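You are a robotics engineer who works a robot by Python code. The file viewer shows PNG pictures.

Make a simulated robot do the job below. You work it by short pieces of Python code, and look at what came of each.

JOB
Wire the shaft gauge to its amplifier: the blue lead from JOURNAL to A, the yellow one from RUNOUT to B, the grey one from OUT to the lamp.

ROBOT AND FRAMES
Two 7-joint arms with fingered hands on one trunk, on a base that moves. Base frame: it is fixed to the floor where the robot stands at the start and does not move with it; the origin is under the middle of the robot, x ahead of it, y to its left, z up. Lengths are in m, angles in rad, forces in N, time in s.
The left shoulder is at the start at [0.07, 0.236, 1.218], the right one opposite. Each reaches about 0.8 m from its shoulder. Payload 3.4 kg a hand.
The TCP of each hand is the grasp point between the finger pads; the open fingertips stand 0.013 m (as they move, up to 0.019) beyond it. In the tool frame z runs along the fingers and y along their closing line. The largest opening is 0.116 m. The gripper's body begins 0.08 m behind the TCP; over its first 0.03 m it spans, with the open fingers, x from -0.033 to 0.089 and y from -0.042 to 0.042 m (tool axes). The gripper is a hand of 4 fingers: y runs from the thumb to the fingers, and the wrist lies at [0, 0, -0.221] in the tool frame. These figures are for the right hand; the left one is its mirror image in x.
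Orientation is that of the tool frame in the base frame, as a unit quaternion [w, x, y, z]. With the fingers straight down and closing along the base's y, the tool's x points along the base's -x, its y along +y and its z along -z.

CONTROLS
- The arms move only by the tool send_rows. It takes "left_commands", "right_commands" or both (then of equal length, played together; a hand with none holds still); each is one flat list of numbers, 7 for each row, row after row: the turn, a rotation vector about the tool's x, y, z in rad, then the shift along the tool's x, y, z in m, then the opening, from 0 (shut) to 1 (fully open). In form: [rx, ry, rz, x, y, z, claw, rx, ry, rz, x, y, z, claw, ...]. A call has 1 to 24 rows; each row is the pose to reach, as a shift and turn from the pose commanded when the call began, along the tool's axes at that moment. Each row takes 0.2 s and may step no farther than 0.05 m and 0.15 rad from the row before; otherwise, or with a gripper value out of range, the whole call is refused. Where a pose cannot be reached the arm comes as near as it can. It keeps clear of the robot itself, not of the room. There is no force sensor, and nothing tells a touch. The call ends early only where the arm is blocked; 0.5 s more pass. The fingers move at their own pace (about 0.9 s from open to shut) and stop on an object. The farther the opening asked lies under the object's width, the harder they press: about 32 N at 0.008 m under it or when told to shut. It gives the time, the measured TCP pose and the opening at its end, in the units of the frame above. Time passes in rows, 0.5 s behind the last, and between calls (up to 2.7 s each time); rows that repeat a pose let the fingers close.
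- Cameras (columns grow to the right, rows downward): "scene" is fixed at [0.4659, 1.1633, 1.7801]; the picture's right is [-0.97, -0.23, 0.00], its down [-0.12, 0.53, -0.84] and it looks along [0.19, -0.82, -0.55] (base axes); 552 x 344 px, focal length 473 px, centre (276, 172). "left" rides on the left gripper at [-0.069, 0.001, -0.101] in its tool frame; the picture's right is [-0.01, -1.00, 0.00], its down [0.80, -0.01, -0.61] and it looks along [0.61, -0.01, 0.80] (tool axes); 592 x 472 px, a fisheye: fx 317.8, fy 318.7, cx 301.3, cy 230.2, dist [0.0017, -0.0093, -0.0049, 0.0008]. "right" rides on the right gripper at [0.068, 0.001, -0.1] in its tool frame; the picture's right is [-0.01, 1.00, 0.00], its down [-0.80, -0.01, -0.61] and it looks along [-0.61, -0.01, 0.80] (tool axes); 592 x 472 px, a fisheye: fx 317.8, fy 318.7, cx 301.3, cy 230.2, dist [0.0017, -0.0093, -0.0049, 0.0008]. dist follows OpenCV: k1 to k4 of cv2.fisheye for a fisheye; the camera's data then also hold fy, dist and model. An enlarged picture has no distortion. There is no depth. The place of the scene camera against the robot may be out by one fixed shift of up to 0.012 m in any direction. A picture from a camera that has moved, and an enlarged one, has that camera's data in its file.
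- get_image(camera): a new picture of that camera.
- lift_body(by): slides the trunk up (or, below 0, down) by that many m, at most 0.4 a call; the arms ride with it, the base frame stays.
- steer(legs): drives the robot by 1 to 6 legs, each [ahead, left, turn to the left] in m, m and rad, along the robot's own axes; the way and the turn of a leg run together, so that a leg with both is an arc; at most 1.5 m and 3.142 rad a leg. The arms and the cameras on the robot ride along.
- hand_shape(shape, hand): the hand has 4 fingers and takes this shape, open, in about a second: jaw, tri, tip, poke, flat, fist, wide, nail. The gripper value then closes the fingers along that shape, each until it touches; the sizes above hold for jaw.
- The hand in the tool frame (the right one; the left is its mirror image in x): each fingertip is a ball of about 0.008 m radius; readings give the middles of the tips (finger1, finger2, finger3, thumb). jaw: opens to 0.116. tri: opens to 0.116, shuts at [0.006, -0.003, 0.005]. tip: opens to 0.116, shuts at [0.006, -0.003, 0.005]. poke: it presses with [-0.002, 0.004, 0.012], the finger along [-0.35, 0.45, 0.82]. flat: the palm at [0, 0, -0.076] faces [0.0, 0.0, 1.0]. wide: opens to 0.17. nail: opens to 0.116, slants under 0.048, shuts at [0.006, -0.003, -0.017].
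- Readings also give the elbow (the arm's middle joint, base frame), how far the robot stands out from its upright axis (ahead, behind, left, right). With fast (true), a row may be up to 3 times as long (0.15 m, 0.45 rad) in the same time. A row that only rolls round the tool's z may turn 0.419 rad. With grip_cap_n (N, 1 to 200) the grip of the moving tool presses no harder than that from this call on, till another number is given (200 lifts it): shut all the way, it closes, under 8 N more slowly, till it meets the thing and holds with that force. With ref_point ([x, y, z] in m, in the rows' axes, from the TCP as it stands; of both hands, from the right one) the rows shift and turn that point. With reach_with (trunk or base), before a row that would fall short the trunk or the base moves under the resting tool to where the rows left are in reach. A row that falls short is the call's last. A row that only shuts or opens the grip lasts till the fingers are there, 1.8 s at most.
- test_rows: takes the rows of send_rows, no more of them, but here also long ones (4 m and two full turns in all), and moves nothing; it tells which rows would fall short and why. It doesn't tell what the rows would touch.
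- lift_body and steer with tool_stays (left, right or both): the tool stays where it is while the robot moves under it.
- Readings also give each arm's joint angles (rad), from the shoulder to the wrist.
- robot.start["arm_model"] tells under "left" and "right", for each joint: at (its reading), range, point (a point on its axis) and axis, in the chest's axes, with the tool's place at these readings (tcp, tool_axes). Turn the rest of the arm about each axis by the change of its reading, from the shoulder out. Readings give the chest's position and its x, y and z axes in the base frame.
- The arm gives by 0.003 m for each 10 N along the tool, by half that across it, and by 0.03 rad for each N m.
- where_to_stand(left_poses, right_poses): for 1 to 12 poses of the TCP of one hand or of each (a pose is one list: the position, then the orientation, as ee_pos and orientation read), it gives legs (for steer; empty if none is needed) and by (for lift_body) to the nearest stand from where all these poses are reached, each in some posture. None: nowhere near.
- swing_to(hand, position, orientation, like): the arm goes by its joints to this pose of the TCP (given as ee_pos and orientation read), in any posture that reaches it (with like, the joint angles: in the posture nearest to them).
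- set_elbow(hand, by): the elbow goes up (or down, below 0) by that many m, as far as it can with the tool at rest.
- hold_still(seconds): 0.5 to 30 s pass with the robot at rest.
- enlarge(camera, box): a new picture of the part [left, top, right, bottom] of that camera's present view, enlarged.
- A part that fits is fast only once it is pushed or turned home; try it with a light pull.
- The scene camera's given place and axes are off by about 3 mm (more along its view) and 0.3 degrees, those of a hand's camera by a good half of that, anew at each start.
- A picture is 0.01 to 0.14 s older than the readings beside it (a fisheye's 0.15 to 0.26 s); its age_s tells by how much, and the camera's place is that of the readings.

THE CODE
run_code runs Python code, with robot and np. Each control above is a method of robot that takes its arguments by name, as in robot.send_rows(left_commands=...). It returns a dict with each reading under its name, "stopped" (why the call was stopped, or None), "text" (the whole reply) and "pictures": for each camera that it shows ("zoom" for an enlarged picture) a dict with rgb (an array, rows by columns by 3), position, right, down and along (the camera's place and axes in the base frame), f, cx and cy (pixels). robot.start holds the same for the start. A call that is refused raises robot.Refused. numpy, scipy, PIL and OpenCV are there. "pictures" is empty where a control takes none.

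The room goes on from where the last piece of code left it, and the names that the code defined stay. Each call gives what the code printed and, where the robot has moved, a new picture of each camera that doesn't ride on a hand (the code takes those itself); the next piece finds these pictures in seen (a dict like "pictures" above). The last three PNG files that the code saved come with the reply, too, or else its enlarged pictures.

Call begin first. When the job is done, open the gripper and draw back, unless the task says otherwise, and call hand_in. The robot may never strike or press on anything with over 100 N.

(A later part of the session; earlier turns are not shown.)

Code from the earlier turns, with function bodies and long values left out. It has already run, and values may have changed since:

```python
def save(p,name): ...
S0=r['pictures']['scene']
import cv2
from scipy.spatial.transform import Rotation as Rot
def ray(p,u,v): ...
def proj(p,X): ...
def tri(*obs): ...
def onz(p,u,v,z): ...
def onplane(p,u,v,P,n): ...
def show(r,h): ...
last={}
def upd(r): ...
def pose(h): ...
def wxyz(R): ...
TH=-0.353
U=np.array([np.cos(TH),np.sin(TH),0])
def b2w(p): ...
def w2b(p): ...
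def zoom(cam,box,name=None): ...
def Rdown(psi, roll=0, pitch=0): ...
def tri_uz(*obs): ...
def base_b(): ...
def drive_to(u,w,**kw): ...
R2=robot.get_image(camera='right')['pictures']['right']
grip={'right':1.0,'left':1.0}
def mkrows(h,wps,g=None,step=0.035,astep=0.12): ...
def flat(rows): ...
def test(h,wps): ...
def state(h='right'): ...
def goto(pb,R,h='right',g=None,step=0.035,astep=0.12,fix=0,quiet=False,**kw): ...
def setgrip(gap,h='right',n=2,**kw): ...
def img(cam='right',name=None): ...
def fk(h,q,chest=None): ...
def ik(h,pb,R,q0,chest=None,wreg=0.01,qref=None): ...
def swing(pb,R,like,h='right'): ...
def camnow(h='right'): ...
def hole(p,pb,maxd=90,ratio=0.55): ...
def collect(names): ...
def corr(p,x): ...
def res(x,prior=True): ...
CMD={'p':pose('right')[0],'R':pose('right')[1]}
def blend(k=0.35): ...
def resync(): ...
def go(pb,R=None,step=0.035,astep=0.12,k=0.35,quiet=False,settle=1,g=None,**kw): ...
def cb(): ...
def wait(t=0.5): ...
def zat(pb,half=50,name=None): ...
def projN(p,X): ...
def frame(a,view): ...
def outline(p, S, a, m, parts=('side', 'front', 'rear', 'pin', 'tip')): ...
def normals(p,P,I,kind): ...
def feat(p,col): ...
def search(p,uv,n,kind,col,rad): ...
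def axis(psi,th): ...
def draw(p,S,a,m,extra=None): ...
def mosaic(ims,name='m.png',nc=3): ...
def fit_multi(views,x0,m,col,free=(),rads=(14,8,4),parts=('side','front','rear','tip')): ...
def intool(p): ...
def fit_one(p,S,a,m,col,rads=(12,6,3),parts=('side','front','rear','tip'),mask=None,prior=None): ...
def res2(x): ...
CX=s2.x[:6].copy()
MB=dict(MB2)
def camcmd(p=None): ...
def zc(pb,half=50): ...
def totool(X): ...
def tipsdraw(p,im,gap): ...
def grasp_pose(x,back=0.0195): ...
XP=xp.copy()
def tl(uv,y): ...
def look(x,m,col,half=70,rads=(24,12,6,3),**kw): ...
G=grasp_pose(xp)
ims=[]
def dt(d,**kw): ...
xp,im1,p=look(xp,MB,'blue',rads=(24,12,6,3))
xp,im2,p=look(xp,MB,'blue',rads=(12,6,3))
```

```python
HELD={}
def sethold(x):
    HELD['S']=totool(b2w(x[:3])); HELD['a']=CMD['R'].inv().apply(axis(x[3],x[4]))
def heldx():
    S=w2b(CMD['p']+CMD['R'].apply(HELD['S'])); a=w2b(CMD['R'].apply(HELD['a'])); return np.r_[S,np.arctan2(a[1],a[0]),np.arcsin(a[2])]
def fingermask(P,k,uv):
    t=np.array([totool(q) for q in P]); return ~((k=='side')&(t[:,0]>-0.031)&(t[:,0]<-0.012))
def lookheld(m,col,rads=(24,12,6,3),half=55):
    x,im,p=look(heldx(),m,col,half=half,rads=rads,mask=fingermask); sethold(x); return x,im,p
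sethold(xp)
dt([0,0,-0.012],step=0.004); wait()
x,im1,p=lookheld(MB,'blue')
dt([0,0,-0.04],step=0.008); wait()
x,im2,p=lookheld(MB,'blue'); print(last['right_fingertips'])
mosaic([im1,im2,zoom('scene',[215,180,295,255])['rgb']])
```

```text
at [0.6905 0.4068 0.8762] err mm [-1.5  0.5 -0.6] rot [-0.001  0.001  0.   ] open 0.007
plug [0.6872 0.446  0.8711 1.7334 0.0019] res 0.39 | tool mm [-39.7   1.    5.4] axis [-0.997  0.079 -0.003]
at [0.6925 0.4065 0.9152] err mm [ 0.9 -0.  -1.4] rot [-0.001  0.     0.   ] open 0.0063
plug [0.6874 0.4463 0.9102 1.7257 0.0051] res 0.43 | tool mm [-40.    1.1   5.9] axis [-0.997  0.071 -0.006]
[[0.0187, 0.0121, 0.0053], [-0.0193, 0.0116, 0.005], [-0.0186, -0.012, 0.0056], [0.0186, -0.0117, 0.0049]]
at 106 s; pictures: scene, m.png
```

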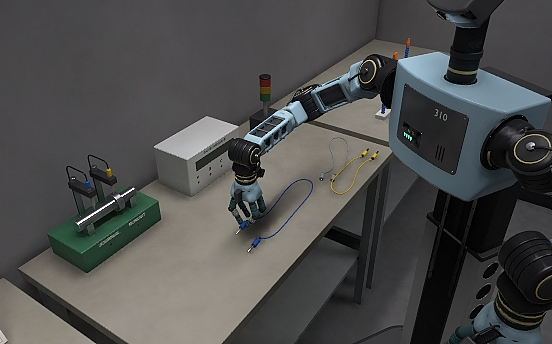

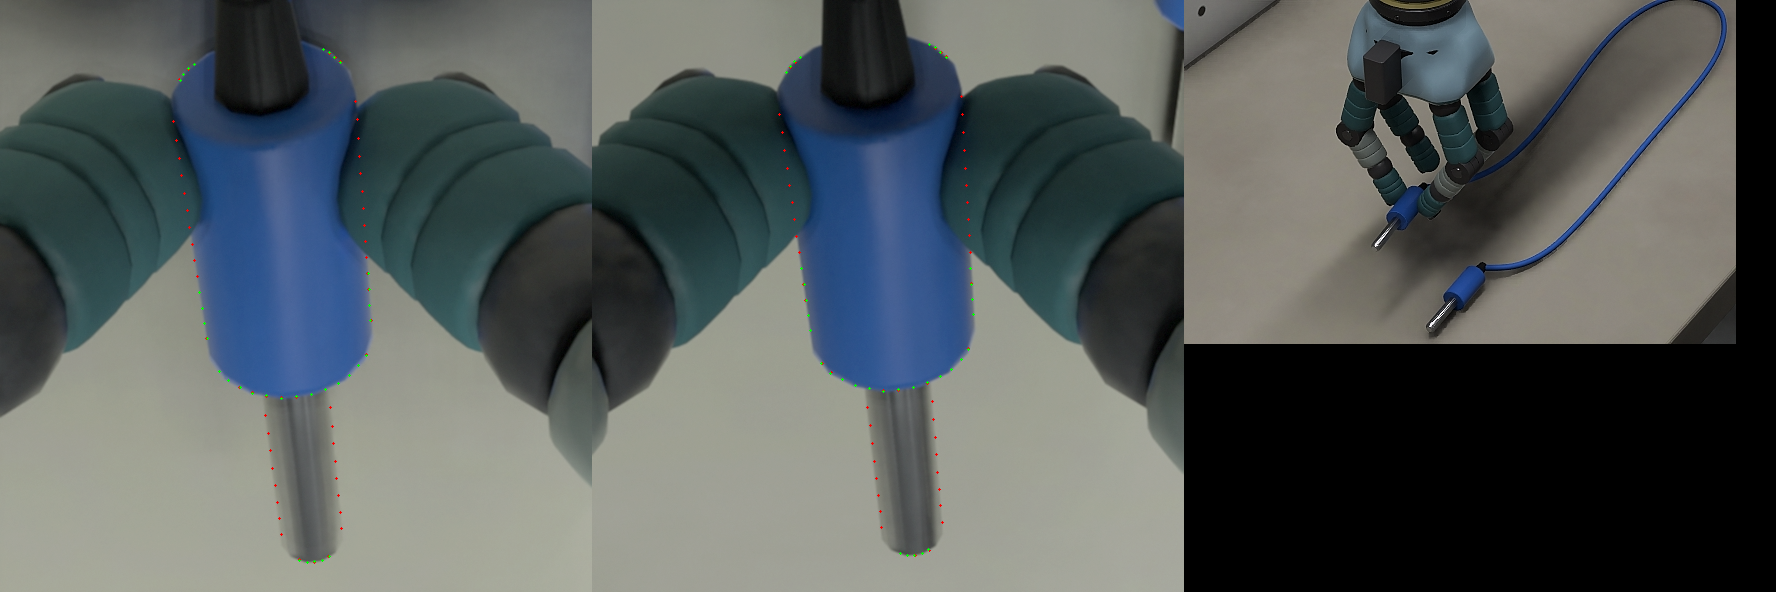

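```python
go([0.72,0.40,0.93],Rdown(1.3),step=0.01,astep=0.06)
def drive(u,w,**kw):
    x,y,h=last['robot x, y, heading']; rel=Rot.from_rotvec([0,0,-h]); pr=rel.apply(CMD['p']-[x,y,0]); Rr=rel*CMD['R']
    r=drive_to(u,w,**kw)
    if not kw.get('tool_stays'):
        x,y,h=last['robot x, y, heading']; rel=Rot.from_rotvec([0,0,h]); CMD['p']=rel.apply(pr)+[x,y,0]; CMD['R']=rel*Rr
    print('base',np.array(base_b()),'cmd-meas mm',w2b(CMD['p']-pose('right')[0])*1000); blend(0.7); return r
drive(0.21,0.38); drive(0.215,0.56); state()
go([0.80,0.72,0.93],Rdown(0.4),step=0.01,astep=0.06); wait()
x,im1,p=lookheld(MB,'blue'); state()
mosaic([im1,img()['rgb']])
```

```text
at [0.7201 0.3997 0.931 ] err mm [ 0.1 -0.3  1. ] rot [ 0.    -0.006 -0.   ] open 0.0063
base [0.2132 0.3773 1.04  ] cmd-meas mm [ 6.1164 -6.073   0.95  ]
off the command by [-6.1164  6.073  -0.95  ] 0.008515960077415993
base [0.211  0.5636 1.046 ] cmd-meas mm [-6.4915  6.5721 -0.1   ]
off the command by [ 6.4915 -6.5721  0.1   ] 0.006328608326317338
right b [0.7278 0.768  0.9295] open 0.0062 q [0.356, 0.972, -0.545, 1.758, -2.145, 1.566, 1.772] elb [0.6789 0.4612 1.1682]
at [0.7983 0.7194 0.9297] err mm [-1.7 -0.6 -0.3] rot [ 0.001 -0.002 -0.001] open 0.0062
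plug [0.8361 0.736  0.9239 0.4491 0.0082] res 0.39 | tool mm [-40.1   0.7   6. ] axis [-0.999  0.049 -0.008]
right b [0.7982 0.7193 0.9298] open 0.0062 q [0.222, 1.038, -0.332, 1.623, -2.093, 1.532, 2.431] elb [0.6794 0.4386 1.1815]
at 127 s; pictures: scene, m.png
```

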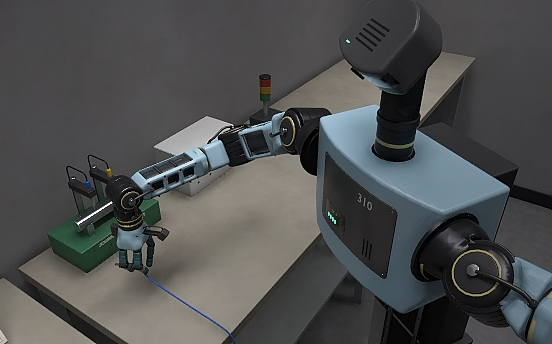

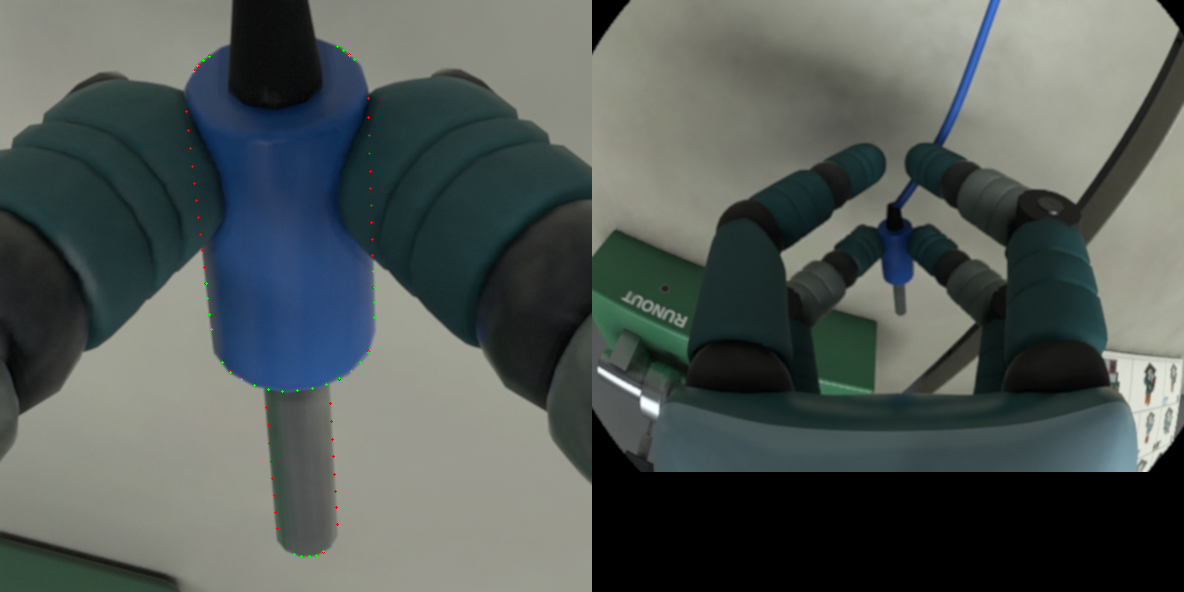

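```python
a=zoom('scene',[140,220,340,344]); l=img('left'); 
mosaic([cv2.resize(a['rgb'],None,fx=1.5,fy=1.5),l['rgb'],zoom('right',[250,0,480,120])['rgb']],nc=2)
print({k:v for k,v in l.items() if k!='rgb'}); print(w2b(l['position']))
```

```text
{'position': array([0.4377, 1.068 , 1.2393]), 'right': array([ 0.6458, -0.7635, -0.0002]), 'down': array([-0.6058, -0.5126,  0.6085]), 'along': array([-0.4647, -0.3929, -0.7935]), 'f': 317.8, 'cx': 301.3, 'cy': 230.2, 'fy': 318.7, 'dist': array([ 0.0017, -0.0093, -0.0049,  0.0008]), 'model': 'fisheye', 'age_s': 0.227}
[0.0415 1.1535 1.2393]
at 130 s; pictures: m.png
```

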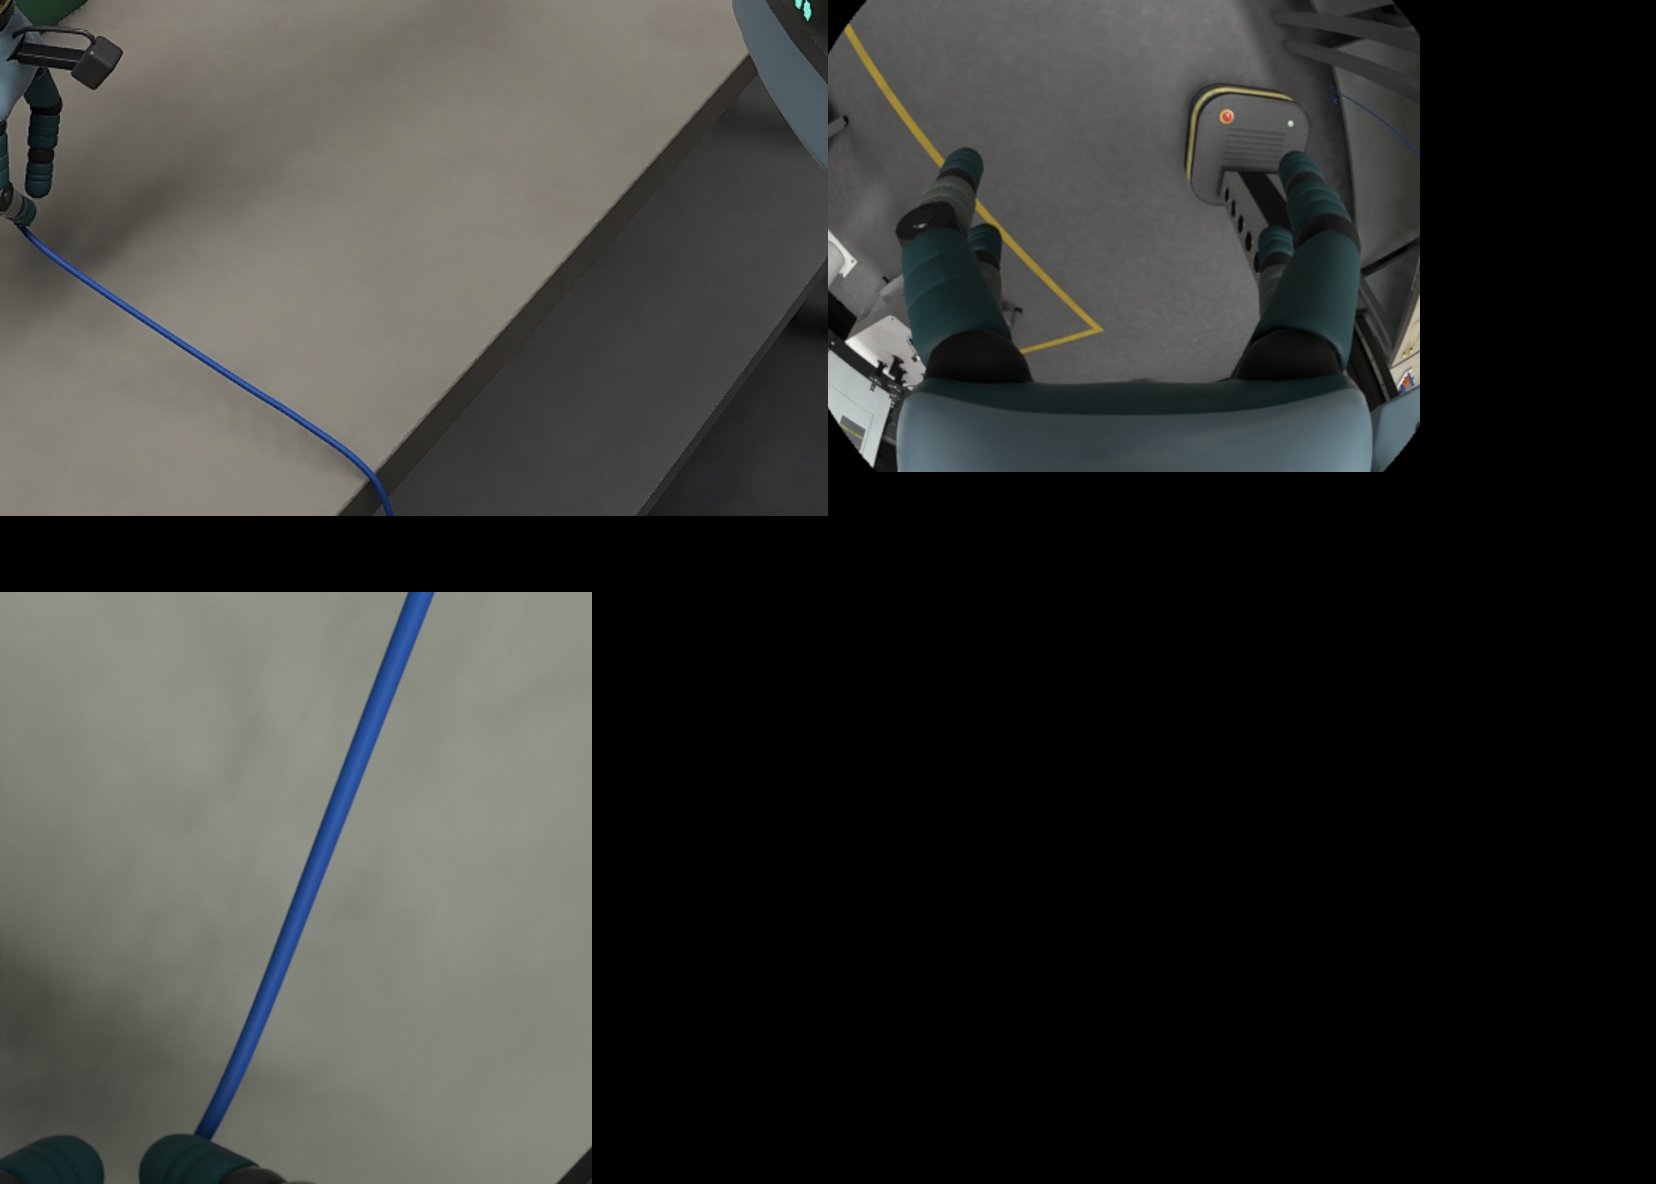

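```python
a=zoom('left',[480,60,590,170]); b=zoom('left',[492,80,532,120])
mosaic([(255*(a['rgb']/255.)**0.6),(255*(b['rgb']/255.)**0.6)])
print(w2b(onz(S0,231,335,0.863)))
print(w2b(onplane(l,507,99,b2w([0.51,0,0]),U)))
```

```text
[0.5152 0.7127 0.863 ]
[0.51   0.7161 0.3927]
at 133 s; pictures: m.png
```

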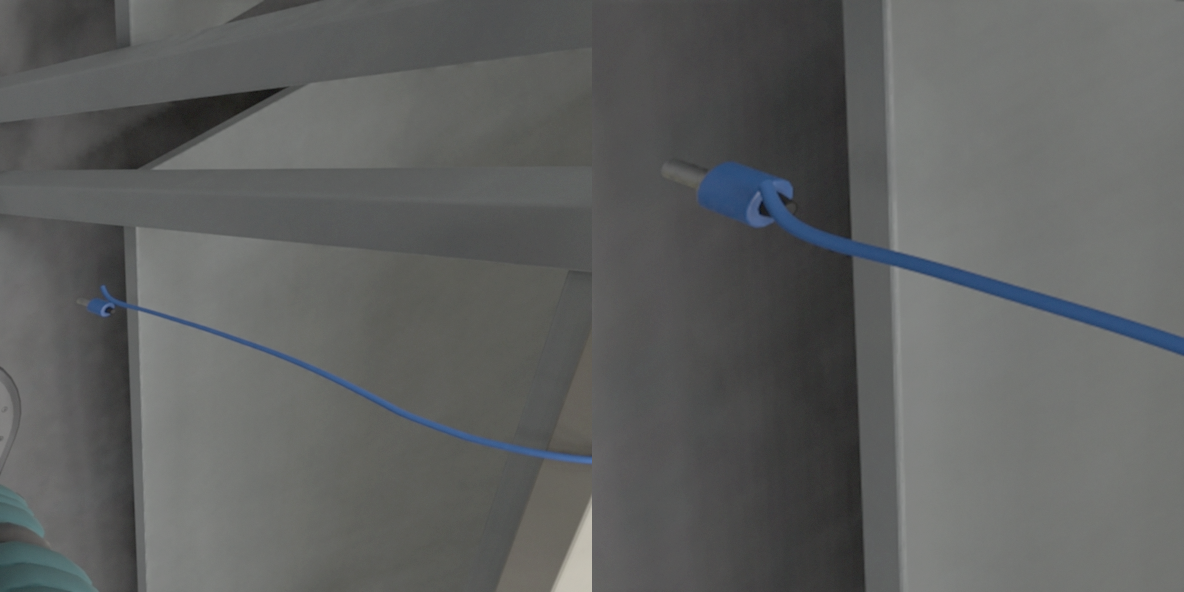

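```python
def chest_for(u,w,dz=0,hd=None):
    c=np.array(last['chest position']); x,y,h=last['robot x, y, heading']
    if hd is not None: h=hd+TH
    p=b2w([u,w,c[2]+dz]); return p,Rot.from_rotvec([0,0,h]).as_matrix()
def chain(path,ch,q=None):
    q=np.array(last['right_joint angles']) if q is None else np.array(q,float)
    for pb,R in path:
        q,e=ik('right',pb,R,q,chest=ch); print(pb,np.round(q,2),round(e,3),'elbow',np.round(w2b(fk('right',q,ch)[2][3]),2))
    return q
ch=chest_for(0.21,0.40,0.11)
chain([([0.78,0.72,1.04],Rdown(0.6)),([0.70,0.74,1.2],Rdown(0.9,0,0.3)),([0.62,0.75,1.4],Rdown(1.0,0,0.7)),([0.57,0.76,1.55],Rdown(1.1,0,1.0)),([0.55,0.76,1.72],Rdown(1.1,0,1.2)),([0.70,0.66,1.72],Rdown(0.8,0,1.2)),([0.83,0.5,1.72],Rdown(0.5,0,1.2))],ch);
```

```text
[0.78, 0.72, 1.04] [ 0.81  0.55 -0.63  1.04 -2.34  1.59  2.19] 0.0 elbow [0.66 0.44 1.27]
[0.7, 0.74, 1.2] [ 0.8   0.69 -0.59  1.79 -2.33  1.83  2.31] 0.0 elbow [0.68 0.41 1.29]
[0.62, 0.75, 1.4] [ 1.22  0.65 -0.68  2.1  -2.25  2.01  2.53] 0.0 elbow [0.69 0.46 1.37]
[0.57, 0.76, 1.55] [ 1.6   0.53 -0.72  2.03 -2.23  2.01  2.52] 0.0 elbow [0.68 0.49 1.46]
[0.55, 0.76, 1.72] [ 2.02  0.34 -0.73  1.6  -2.3   1.96  2.34] 0.0 elbow [0.63 0.5  1.56]
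[0.7, 0.66, 1.72] [ 2.05  0.74 -0.77  1.69 -2.26  2.01  2.26] 0.0 elbow [0.69 0.41 1.54]
[0.83, 0.5, 1.72] [ 2.13  1.13 -0.79  1.67 -2.3   2.01  2.03] 0.0 elbow [0.71 0.31 1.51]
at 133 s; pictures: none, as the robot has not moved
```

```python
path=[([0.72,0.74,1.15],Rdown(0.8,0,0.4)),([0.64,0.75,1.3],Rdown(1.0,0,0.9)),([0.58,0.76,1.45],Rdown(1.1,0,1.3)),([0.55,0.76,1.72],Rdown(1.1,0,1.55)),([0.70,0.66,1.72],Rdown(0.8,0,1.55)),([0.83,0.5,1.72],Rdown(0.5,0,1.55)),([0.83,0.5,1.45],Rdown(0.5,0,1.2)),([0.83,0.5,1.2],Rdown(0.4,0,0.6))]
chain(path,ch)
go([0.76,0.70,0.96],Rdown(0.6),step=0.01,astep=0.05)
drive(0.205,0.40,tool_stays='right')
r=upd(robot.lift_body(by=0.10)); CMD['p']=CMD['p']+[0,0,0.10]; blend(0.7); state()
print(test('right',[(b2w(p_),R_) for p_,R_ in path[:4]]))
```

```text
[0.72, 0.74, 1.15] [ 0.66  0.73 -0.61  1.8  -2.47  1.64  2.4 ] 0.0 elbow [0.67 0.39 1.27]
[0.64, 0.75, 1.3] [ 0.69  0.78 -0.6   2.33 -2.69  1.67  2.49] 0.0 elbow [0.68 0.38 1.28]
[0.58, 0.76, 1.45] [ 0.97  0.64 -0.65  2.47 -2.85  1.75  2.47] 0.0 elbow [0.68 0.44 1.31]
[0.55, 0.76, 1.72] [ 1.71  0.31 -0.58  1.95 -2.73  1.86  2.27] 0.0 elbow [0.64 0.53 1.49]
[0.7, 0.66, 1.72] [ 1.63  0.66 -0.4   2.03 -2.71  1.91  2.12] 0.0 elbow [0.7  0.45 1.46]
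[0.83, 0.5, 1.72] [ 1.45  1.02 -0.05  2.02 -2.65  1.86  1.89] 0.0 elbow [0.72 0.35 1.44]
[0.83, 0.5, 1.45] [ 1.57  2.11 -1.09  2.51 -2.19  1.18  2.65] 0.005 elbow [0.6  0.11 1.44]
[0.83, 0.5, 1.2] [ 1.28  1.88 -1.48  2.29 -2.21  1.13  2.82] 0.0 elbow [0.65 0.16 1.44]
at [0.7604 0.6994 0.9598] err mm [ 0.4 -0.6 -0.2] rot [-0.002 -0.001 -0.   ] open 0.0062
base [0.2054 0.3962 1.044 ] cmd-meas mm [-0.1461  0.9604  0.63  ]
right b [0.7617 0.6998 1.0594] open 0.0061 q [0.737, 0.654, -0.609, 1.292, -2.279, 1.693, 2.29] elb [0.661  0.411  1.2642]
every row is in reach
right fingertips at the last pose, as now bent (base frame): [[0.774, 0.533, 1.701], [0.775, 0.534, 1.739], [0.79, 0.518, 1.739], [0.789, 0.517, 1.701]]
at 144 s; pictures: scene
```

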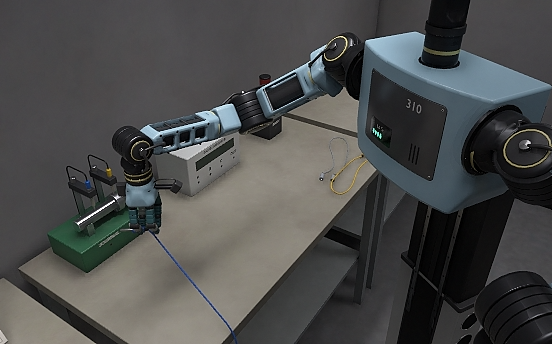

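```python
for p_,R_ in path[:3]:
    r=go(p_,R_,step=0.015,astep=0.05)
    if r['stopped']: break
state(); wait(1.0)
x,im1,p=lookheld(MB,'blue')
l=img('left')
mosaic([im1,img()['rgb'],255*(zoom('left',[450,20,592,162])['rgb']/255.)**0.6])
```

```text
at [0.7192 0.7391 1.1518] err mm [-0.8 -0.9  1.8] rot [-0.005  0.001 -0.003] open 0.0062
at [0.6386 0.751  1.2969] err mm [-1.4  1.  -3.1] rot [-0.    -0.     0.004] open 0.0062
at [0.5805 0.7585 1.4505] err mm [ 0.5 -1.5  0.5] rot [-0.001 -0.001  0.003] open 0.006
right b [0.5805 0.7585 1.4505] open 0.006 q [1.065, 0.703, -0.686, 2.461, -2.756, 1.74, 2.531] elb [0.6894 0.4347 1.3301]
plug [0.5885 0.7761 1.4863 1.2133 1.3111] res 0.45 | tool mm [-39.8   0.1   8.2] axis [-1.     0.028 -0.013]
at 156 s; pictures: scene, m.png
```

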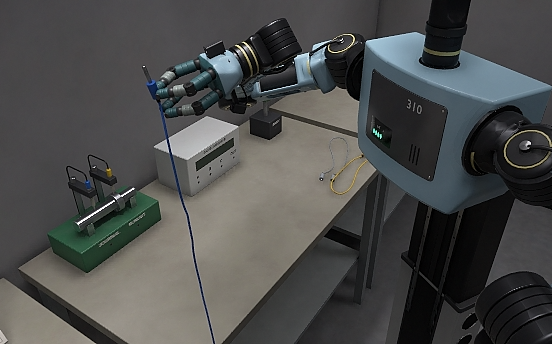

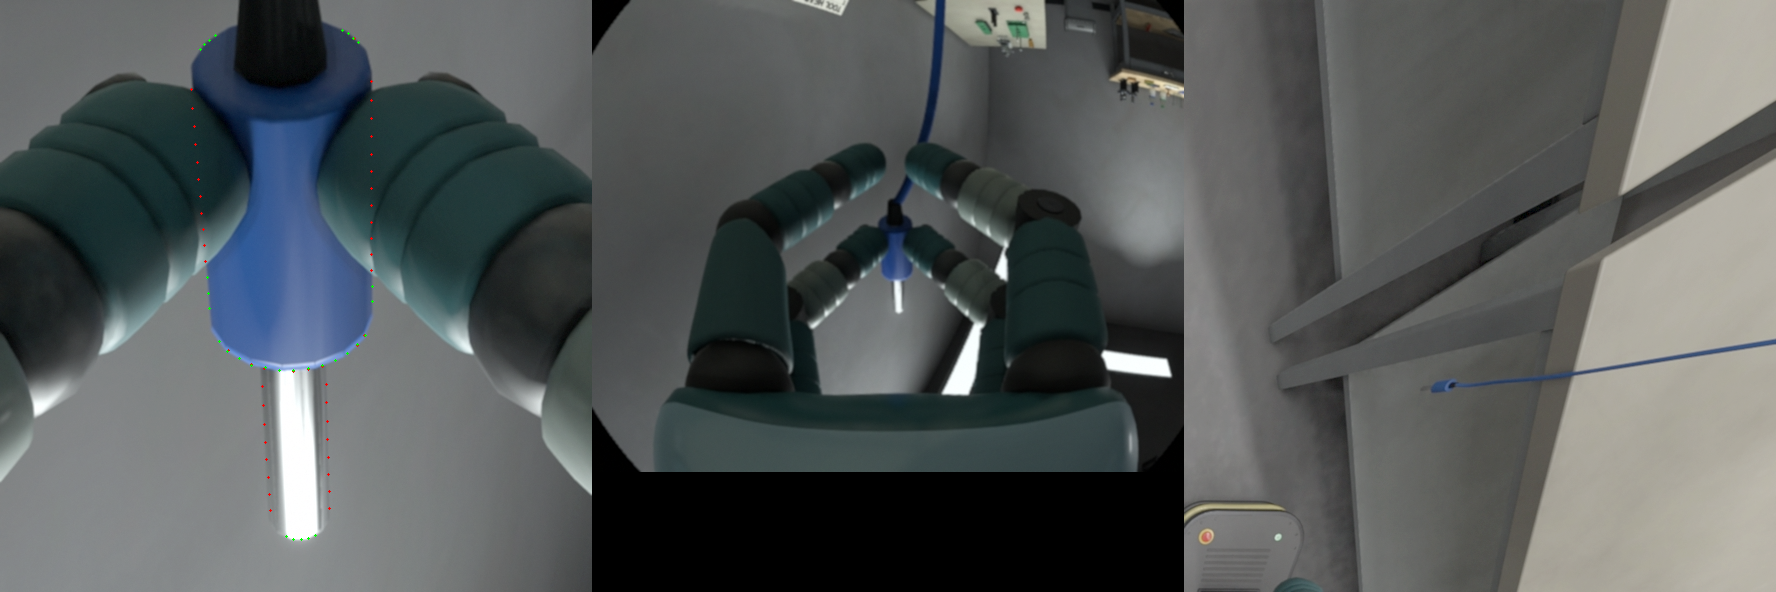

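```python
print(last['right_fingertips'], last['chest position'], w2b(last['chest position']))
ch=(np.array(last['chest position']),np.array(last['chest axes']).T)
for psi in (0.3,-0.2):
  print(psi)
  chain([([0.55,0.76,1.70],Rdown(1.1,0,1.5)),([0.67,0.52,1.70],Rdown(0.7,0,1.4)),([0.77,0.3,1.70],Rdown((0.7+psi)/2,0,1.3)),([0.84,0.08,1.70],Rdown(psi,0,1.2)),([0.84,0.2,1.53],Rdown(psi*.8+.1,0,0.9)),([0.83,0.35,1.36],Rdown(0.4,0,0.6)),([0.81,0.5,1.18],Rdown(0.7,0,0.3)),([0.78,0.62,1.0],Rdown(1.0,0,0.0)),([0.76,0.62,0.93],Rdown(1.2,0,0.0))],ch)
```

```text
[[0.0188, 0.0111, 0.0057], [-0.0193, 0.0114, 0.0038], [-0.0193, -0.0103, 0.0049], [0.0186, -0.0117, 0.0049]] [0.3318, 0.3042, 1.4136] [0.2062 0.4002 1.4136]
0.3
[0.55, 0.76, 1.7] [ 1.75  0.37 -0.63  1.94 -2.63  1.86  2.32] 0.0 elbow [0.64 0.52 1.48]
[0.67, 0.52, 1.7] [ 2.39  1.17 -0.96  2.13 -1.94  2.01  2.44] 0.0 elbow [0.69 0.28 1.52]
[0.77, 0.3, 1.7] [ 1.37  1.99  0.1   1.83 -1.63  1.79  1.93] 0.0 elbow [0.61 0.12 1.46]
[0.84, 0.08, 1.7] [ 1.21  2.22  0.12  1.07 -1.71  1.74  1.3 ] 0.0 elbow [0.56 0.1  1.5 ]
[0.84, 0.2, 1.53] [ 1.7   2.39 -0.67  1.84 -1.52  1.66  1.7 ] 0.0 elbow [0.52 0.08 1.41]
[0.83, 0.35, 1.36] [ 1.61  2.35 -1.11  2.25 -1.6   1.46  2.12] 0.0 elbow [0.54 0.08 1.42]
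[0.81, 0.5, 1.18] [ 1.35  1.82 -1.45  2.1  -1.76  1.22  2.25] 0.0 elbow [0.66 0.17 1.43]
[0.78, 0.62, 1.0] [ 1.14  1.06 -1.58  1.41 -1.73  1.16  2.  ] 0.0 elbow [0.71 0.35 1.35]
[0.76, 0.62, 0.93] [ 1.03  0.95 -1.63  1.29 -1.76  1.01  1.82] 0.0 elbow [0.7  0.37 1.32]
-0.2
[0.55, 0.76, 1.7] [ 1.75  0.37 -0.63  1.94 -2.63  1.86  2.32] 0.0 elbow [0.64 0.52 1.48]
[0.67, 0.52, 1.7] [ 2.39  1.17 -0.96  2.13 -1.94  2.01  2.44] 0.0 elbow [0.69 0.28 1.52]
[0.77, 0.3, 1.7] [ 1.25  2.08  0.13  1.93 -1.75  1.81  2.13] 0.0 elbow [0.59 0.12 1.48]
[0.84, 0.08, 1.7] [ 1.29  2.27 -0.1   1.46 -2.03  1.7   1.79] 0.0 elbow [0.55 0.1  1.49]
[0.84, 0.2, 1.53] [ 1.61  2.37 -0.64  2.   -1.78  1.74  2.15] 0.0 elbow [0.53 0.08 1.43]
[0.83, 0.35, 1.36] [ 1.64  2.34 -1.13  2.25 -1.61  1.48  2.12] 0.0 elbow [0.54 0.08 1.41]
[0.81, 0.5, 1.18] [ 1.37  1.82 -1.48  2.1  -1.77  1.23  2.25] 0.0 elbow [0.66 0.17 1.42]
[0.78, 0.62, 1.0] [ 1.15  1.06 -1.6   1.41 -1.72  1.15  2.  ] 0.0 elbow [0.71 0.35 1.35]
[0.76, 0.62, 0.93] [ 1.04  0.95 -1.65  1.29 -1.75  1.    1.82] 0.0 elbow [0.7  0.37 1.32]
at 156 s; pictures: none, as the robot has not moved
```

```python
def pathrows(wps):
    p0,R0_=CMD['p'],CMD['R']; pa,Ra=p0,R0_; rows=[]
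    for pb,Rb,n in wps:
        pw=b2w(pb); rv=(Ra.inv()*Rb).as_rotvec()
        for i in range(1,n+1):
            t=i/n; p=pa+(pw-pa)*t; R=Ra*Rot.from_rotvec(rv*t)
            rows.append(list((R0_.inv()*R).as_rotvec())+list(R0_.inv().apply(p-p0))+[grip['right']])
        pa,Ra=pw,Rb
    return rows
def gopath(wps,**kw):
    r=upd(robot.send_rows(right_commands=flat(pathrows(wps)),**kw))
    CMD['p']=b2w(wps[-1][0]); CMD['R']=wps[-1][1]; blend(0.5); state(); return r
def testpath(wps): return robot.test_rows(right_commands=flat(pathrows(wps)))['text']
up=[([0.56,0.76,1.70],Rdown(1.1,0,1.5))]
ov=[([0.67,0.52,1.70],Rdown(0.7,0,1.5)),([0.77,0.29,1.70],Rdown(0.3,0,1.4)),([0.84,0.06,1.70],Rdown(0.0,0,1.3))]
dn=[([0.84,0.10,1.60],Rdown(0.05,0,1.1)),([0.83,0.35,1.34],Rdown(0.4,0,0.6)),([0.81,0.5,1.16],Rdown(0.7,0,0.3)),([0.78,0.62,0.98],Rdown(1.0,0,0.0))]
t=testpath([(a,b,3) for a,b in up+ov+dn]); print(t)
if t.startswith('every row'):
    r=gopath([(a,b,8) for a,b in up])
    if not r['stopped']: r=gopath([(a,b,6) for a,b in ov])
    if not r['stopped']: r=gopath([(dn[0][0],dn[0][1],5),(dn[1][0],dn[1][1],12)])
    x,im1,p=lookheld(MB,'blue'); mosaic([im1,img()['rgb']])
```

```text
right hand would fall short: row 8, 9, 10, 11, 12, 13, 14, 15, 16, 17 (row 8: joint 1, 6 at its end (1 is at the shoulder); short by 0.041 m and 0.07 rad; another posture of the arm reaches the last pose; with reach_with the robot looks for a place from which the rows are in reach)
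right fingertips at the last pose, as now bent (base frame): [[0.925, 0.309, 0.975], [0.955, 0.332, 0.976], [0.968, 0.315, 0.975], [0.938, 0.292, 0.975]]
at 156 s; pictures: scene
```

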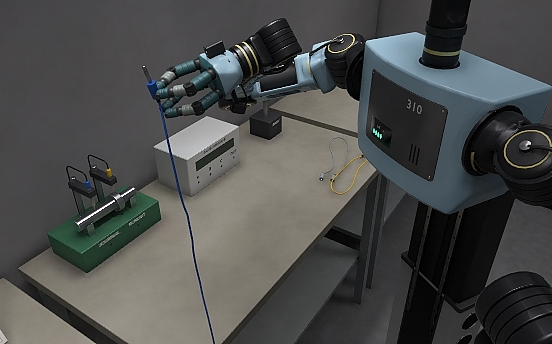

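```python
import itertools,re
good=[]
for pit,psm,pse,um,we in itertools.product([1.6,1.85],[0.9,0.5],[0.3,-0.2],[0.72,0.82],[0.08]):
    up=[([0.56,0.76,1.70],Rdown(1.1,0,pit))]
    ov=[([um,0.54,1.70],Rdown(psm,0,pit)),([0.84,0.31,1.70],Rdown((psm+pse)/2,0,pit)),([0.85,we,1.70],Rdown(pse,0,pit))]
    dn=[([0.85,we+0.04,1.60],Rdown(pse,0,1.4)),([0.85,0.35,1.34],Rdown(0.3,0,0.7)),([0.81,0.5,1.16],Rdown(0.7,0,0.3)),([0.78,0.62,0.98],Rdown(1.0,0,0.0))]
    try: t=testpath([(a,b,3) for a,b in up+ov+dn])
    except robot.Refused as e: t='refused '+str(e)
    print(pit,psm,pse,um,t[:140].replace('\n',' '))
    if t.startswith('every'): good.append((up,ov,dn))
```

```text
1.6 0.9 0.3 0.72 every row is in reach right fingertips at the last pose, as now bent (base frame): [[0.925, 0.309, 0.975], [0.955, 0.332, 0.976], [0.968, 0.
1.6 0.9 0.3 0.82 every row is in reach right fingertips at the last pose, as now bent (base frame): [[0.925, 0.309, 0.975], [0.955, 0.332, 0.976], [0.968, 0.
1.6 0.9 -0.2 0.72 every row is in reach right fingertips at the last pose, as now bent (base frame): [[0.925, 0.309, 0.975], [0.955, 0.332, 0.976], [0.968, 0.
1.6 0.9 -0.2 0.82 every row is in reach right fingertips at the last pose, as now bent (base frame): [[0.925, 0.309, 0.975], [0.955, 0.332, 0.976], [0.968, 0.
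1.6 0.5 0.3 0.72 every row is in reach right fingertips at the last pose, as now bent (base frame): [[0.925, 0.309, 0.975], [0.955, 0.332, 0.976], [0.968, 0.
1.6 0.5 0.3 0.82 every row is in reach right fingertips at the last pose, as now bent (base frame): [[0.925, 0.309, 0.975], [0.955, 0.332, 0.976], [0.968, 0.
1.6 0.5 -0.2 0.72 every row is in reach right fingertips at the last pose, as now bent (base frame): [[0.925, 0.309, 0.975], [0.955, 0.332, 0.976], [0.968, 0.
1.6 0.5 -0.2 0.82 every row is in reach right fingertips at the last pose, as now bent (base frame): [[0.925, 0.309, 0.975], [0.955, 0.332, 0.976], [0.968, 0.
1.85 0.9 0.3 0.72 every row is in reach right fingertips at the last pose, as now bent (base frame): [[0.925, 0.309, 0.975], [0.955, 0.332, 0.976], [0.968, 0.
1.85 0.9 0.3 0.82 every row is in reach right fingertips at the last pose, as now bent (base frame): [[0.925, 0.309, 0.975], [0.955, 0.332, 0.976], [0.968, 0.
1.85 0.9 -0.2 0.72 every row is in reach right fingertips at the last pose, as now bent (base frame): [[0.925, 0.309, 0.975], [0.955, 0.332, 0.976], [0.968, 0.
1.85 0.9 -0.2 0.82 every row is in reach right fingertips at the last pose, as now bent (base frame): [[0.925, 0.309, 0.975], [0.955, 0.332, 0.976], [0.968, 0.
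1.85 0.5 0.3 0.72 every row is in reach right fingertips at the last pose, as now bent (base frame): [[0.925, 0.309, 0.975], [0.955, 0.332, 0.976], [0.968, 0.
1.85 0.5 0.3 0.82 every row is in reach right fingertips at the last pose, as now bent (base frame): [[0.925, 0.309, 0.975], [0.955, 0.332, 0.976], [0.968, 0.
1.85 0.5 -0.2 0.72 every row is in reach right fingertips at the last pose, as now bent (base frame): [[0.925, 0.309, 0.975], [0.955, 0.332, 0.976], [0.968, 0.
1.85 0.5 -0.2 0.82 every row is in reach right fingertips at the last pose, as now bent (base frame): [[0.925, 0.309, 0.975], [0.955, 0.332, 0.976], [0.968, 0.
at 156 s; pictures: scene
```

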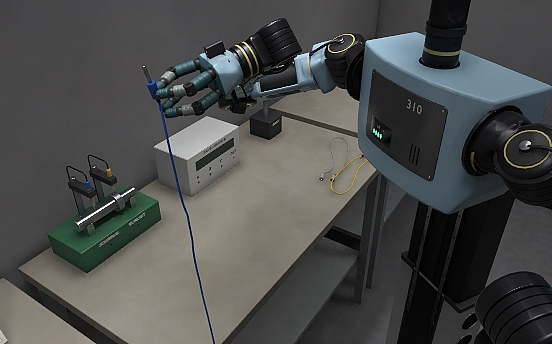

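```python
up=[([0.56,0.76,1.70],Rdown(1.1,0,1.6),8)]
ov=[([0.70,0.54,1.70],Rdown(0.8,0,1.6),6),([0.79,0.31,1.70],Rdown(0.45,0,1.6),6),([0.82,0.07,1.70],Rdown(0.1,0,1.6),6)]
dn=[([0.82,0.08,1.64],Rdown(0.1,0,1.45),3),([0.82,0.16,1.55],Rdown(0.15,0,1.25),4),([0.83,0.35,1.34],Rdown(0.3,0,0.7),9)]
dn2=[([0.81,0.5,1.16],Rdown(0.7,0,0.3),7),([0.78,0.63,0.98],Rdown(1.0,0,0.0),7)]
t=testpath([(a,b,3) for a,b,n in up+ov+dn+dn2]); print(t[:100]); ims=[]
if t.startswith('every row'):
    for seg in (up,ov,dn,dn2):
        r=gopath(seg); ims.append(img('scene')['rgb']); print(last['time_s'])
        if r['stopped']: break
    x,im1,p=lookheld(MB,'blue'); mosaic(ims,'m1.png',nc=2); mosaic([im1,img()['rgb']])
```

```text
Traceback (most recent call last):
  File "code41", line 6, in <module>
    t=testpath([(a,b,3) for a,b,n in up+ov+dn+dn2]); print(t[:100]); ims=[]
  File "code39", line 14, in testpath
    def testpath(wps): return robot.test_rows(right_commands=flat(pathrows(wps)))['text']
                              ~~~~~~~~~~~~~~~^^^^^^^^^^^^^^^^^^^^^^^^^^^^^^^^^^^^
Refused: commands must be a list of 7 to 168 entries
at 156 s; pictures: none, as the robot has not moved
```

```python
t=testpath([(a,b,2) for a,b,n in up+ov+dn+dn2]); print(t[:200]); ims=[]
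if t.startswith('every row'):
    for seg in (up,ov,dn,dn2):
        r=gopath(seg); ims.append(img('scene')['rgb']); print(last['time_s'])
        if r['stopped']: break
    mosaic(ims,'m1.png',nc=2); x,im1,p=lookheld(MB,'blue'); mosaic([im1,img()['rgb']])
```

```text
every row is in reach
right fingertips at the last pose, as now bent (base frame): [[0.928, 0.319, 0.975], [0.959, 0.342, 0.976], [0.972, 0.324, 0.975], [0.942, 0.301, 0.975]]
right b [0.5614 0.7593 1.7012] open 0.0057 q [1.777, 0.524, -0.728, 2.018, -2.59, 1.726, 2.429] elb [0.6678 0.4833 1.4859]
158.1
right b [0.8219 0.0694 1.6997] open 0.0067 q [1.857, 2.244, -0.318, 1.653, -1.864, 1.424, 1.506] elb [0.553  0.088  1.3931]
163.3
right b [0.8338 0.3503 1.3402] open 0.0067 q [2.028, 2.351, -1.405, 2.379, -1.906, 1.599, 2.21] elb [0.5509 0.0953 1.342 ]
167.8
right b [0.7784 0.6318 0.979 ] open 0.0067 q [1.464, 0.935, -2.133, 1.326, -1.463, 0.927, 1.991] elb [0.7138 0.3908 1.3822]
171.1
plug [0.8007 0.6644 0.9712 1.0263 0.0125] res 0.0 | tool mm [-39.8   0.1   8.2] axis [-1.     0.028 -0.013]
at 171 s; pictures: scene, m1.png, m.png
```

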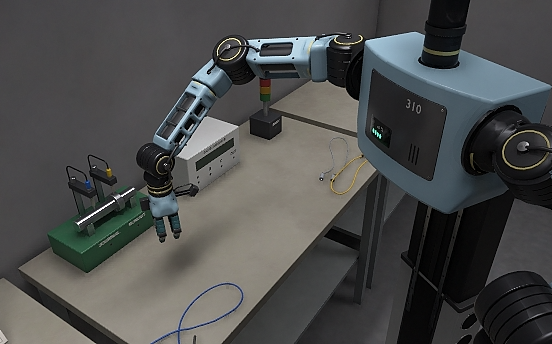

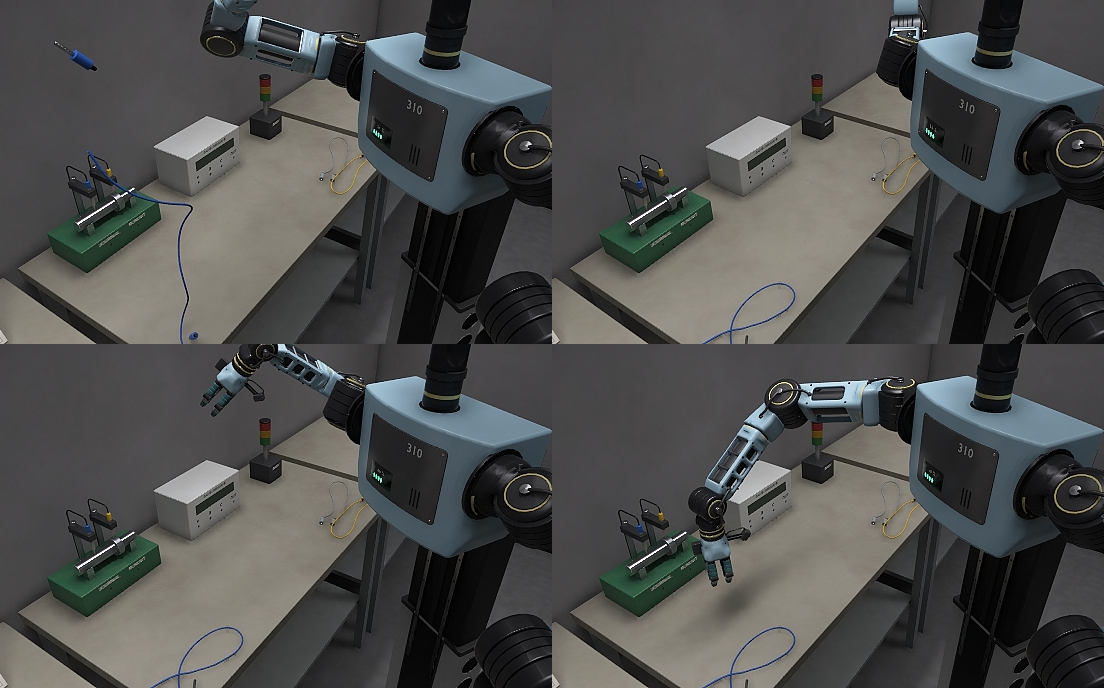

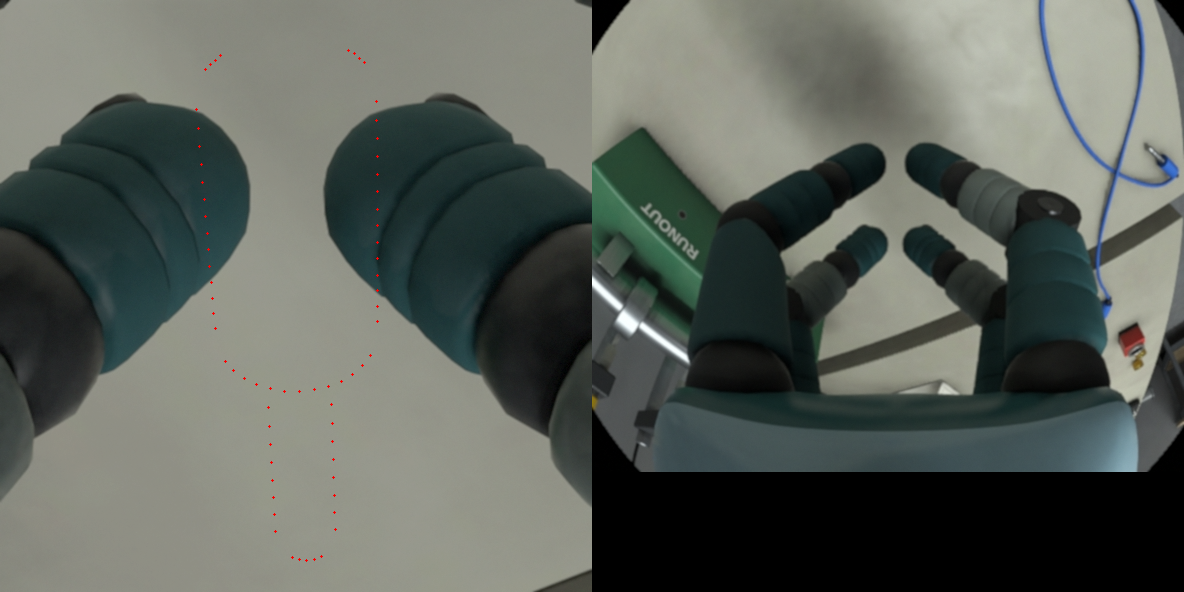

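```python
grip['right']=1.0
go([0.70,0.66,1.10],Rdown(1.4),g=1.0)
drive(0.19,0.60); 
go([0.62,0.74,1.10],Rdown(1.57)); wait(); state()
R5=corr(img(),CX); z5=corr(zoom('right',[170,80,440,350]),CX)
mosaic([R5['rgb'],z5['rgb'],R2['rgb']])
```

```text
at [0.7001 0.6626 1.0998] err mm [ 0.1  2.6 -0.2] rot [ 0.004 -0.001  0.   ] open 0.1151
base [0.1878 0.5947 1.044 ] cmd-meas mm [-0.7178  0.9534 -1.77  ]
at [0.6207 0.7394 1.1002] err mm [ 0.7 -0.6  0.2] rot [ 0.006  0.001 -0.004] open 0.1151
right b [0.6205 0.7389 1.1002] open 0.1151 q [1.791, 1.445, -2.152, 2.288, -1.799, 1.274, 1.915] elb [0.6905 0.4557 1.413 ]
at 178 s; pictures: scene, m.png
```

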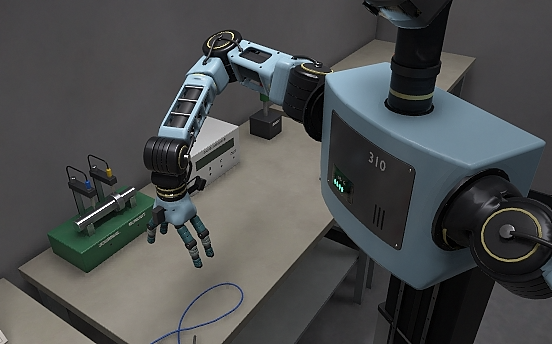

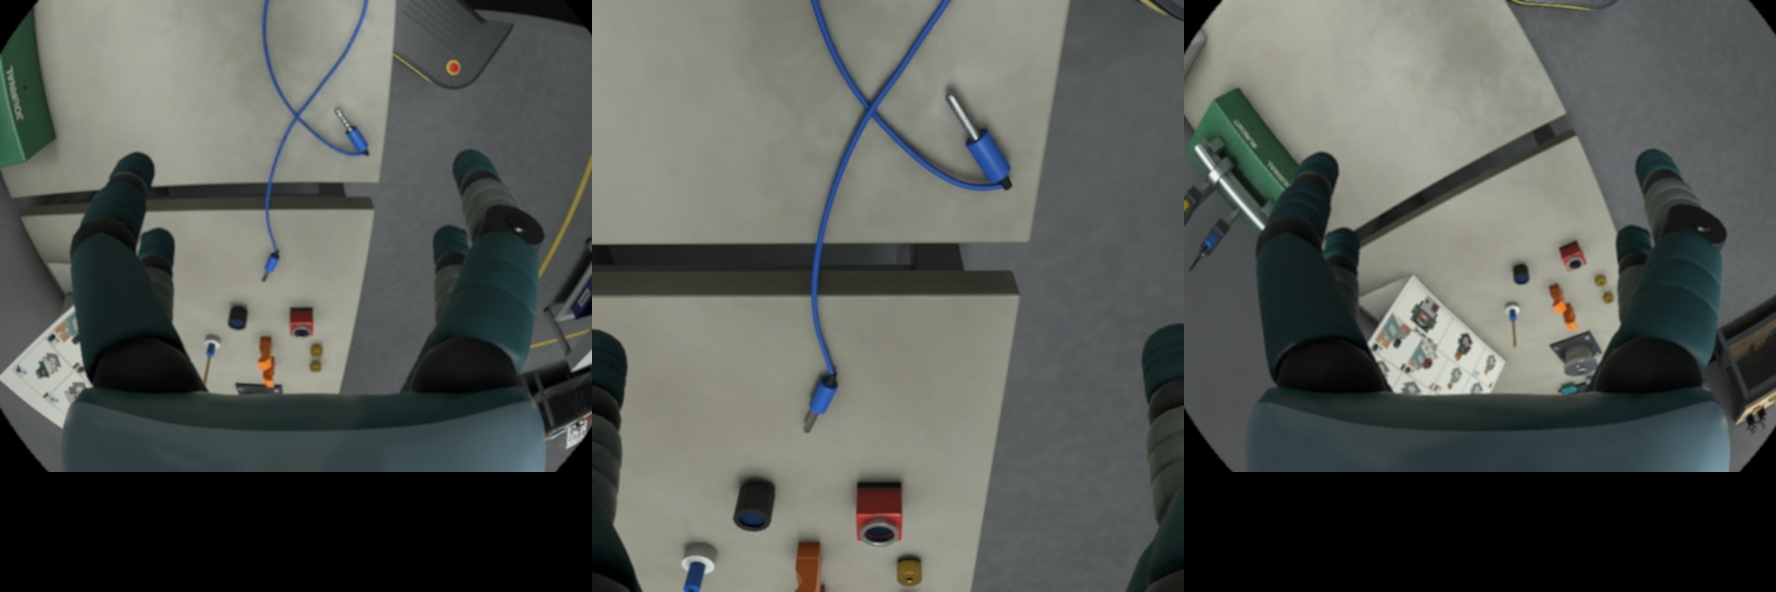

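```python
R2c=corr(R2,CX)
for n,a,b in [('red',(389,257),(301,323)),('black',(337,274),(238,318)),('brass',(417,281),(316,350)),('white',(328,310),(212,344))]:
    X,e=tri((R2c,*a),(R5,*b)); print(n,w2b(X),e)
go([0.66,0.74,1.20],Rdown(2.0,0,0.3)); go([0.66,0.76,1.22],Rdown(2.42,0,0.72)); state()
ims=[]
for sh in ['jaw','tri','tip','nail']:
    upd(robot.hand_shape(shape=sh,hand='right')); setgrip(0.012,n=4,grip_cap_n=200); wait()
    c=proj(S0,CMD['p']+CMD['R'].apply([0,0,-0.025])+[0,0,0.01]); z=zoom('scene',[c[0]-56,c[1]-35,c[0]+56,c[1]+35]); ims.append(cv2.resize(255*(z['rgb']/255.)**0.6,None,fx=1.6,fy=1.6))
mosaic(ims,nc=2)
```

```text
red [0.6294 1.1304 0.8649] [0.0001, 0.0001]
black [0.7399 1.1164 0.8658] [0.0004, 0.0004]
brass [0.6    1.2555 0.8463] [0.0002, 0.0002]
white [0.8135 1.2196 0.8591] [0.001, 0.001]
at [0.6603 0.7398 1.1976] err mm [ 0.3 -0.2 -2.4] rot [0.001 0.    0.001] open 0.1151
at [0.6593 0.7601 1.2186] err mm [-0.7  0.1 -1.4] rot [-0.001 -0.002  0.001] open 0.1151
right b [0.6593 0.7601 1.2186] open 0.1151 q [1.953, 1.773, -1.998, 1.991, -0.986, 1.279, 0.319] elb [0.6546 0.3803 1.3926]
open 0.0109 [[0.0182, 0.0126, 0.0046], [-0.0187, 0.0141, 0.0056], [-0.0192, -0.0132, 0.0044], [0.0188, -0.0141, 0.0054]]
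open 0.0109 [[0.0194, 0.0135, 0.0047], [-0.019, 0.0143, 0.0045], [-0.0195, -0.0142, 0.0049], [0.0196, -0.0142, 0.0047]]
open 0.012 [[0.0189, 0.0142, 0.0059], [-0.0196, 0.0135, 0.005], [-0.0191, -0.0133, 0.0057], [0.0188, -0.0143, 0.0039]]
open 0.0114 [[0.0189, 0.0136, -0.0171], [-0.0196, 0.0141, -0.0169], [-0.0187, -0.014, -0.017], [0.0192, -0.014, -0.0171]]
at 198 s; pictures: scene, m.png
```

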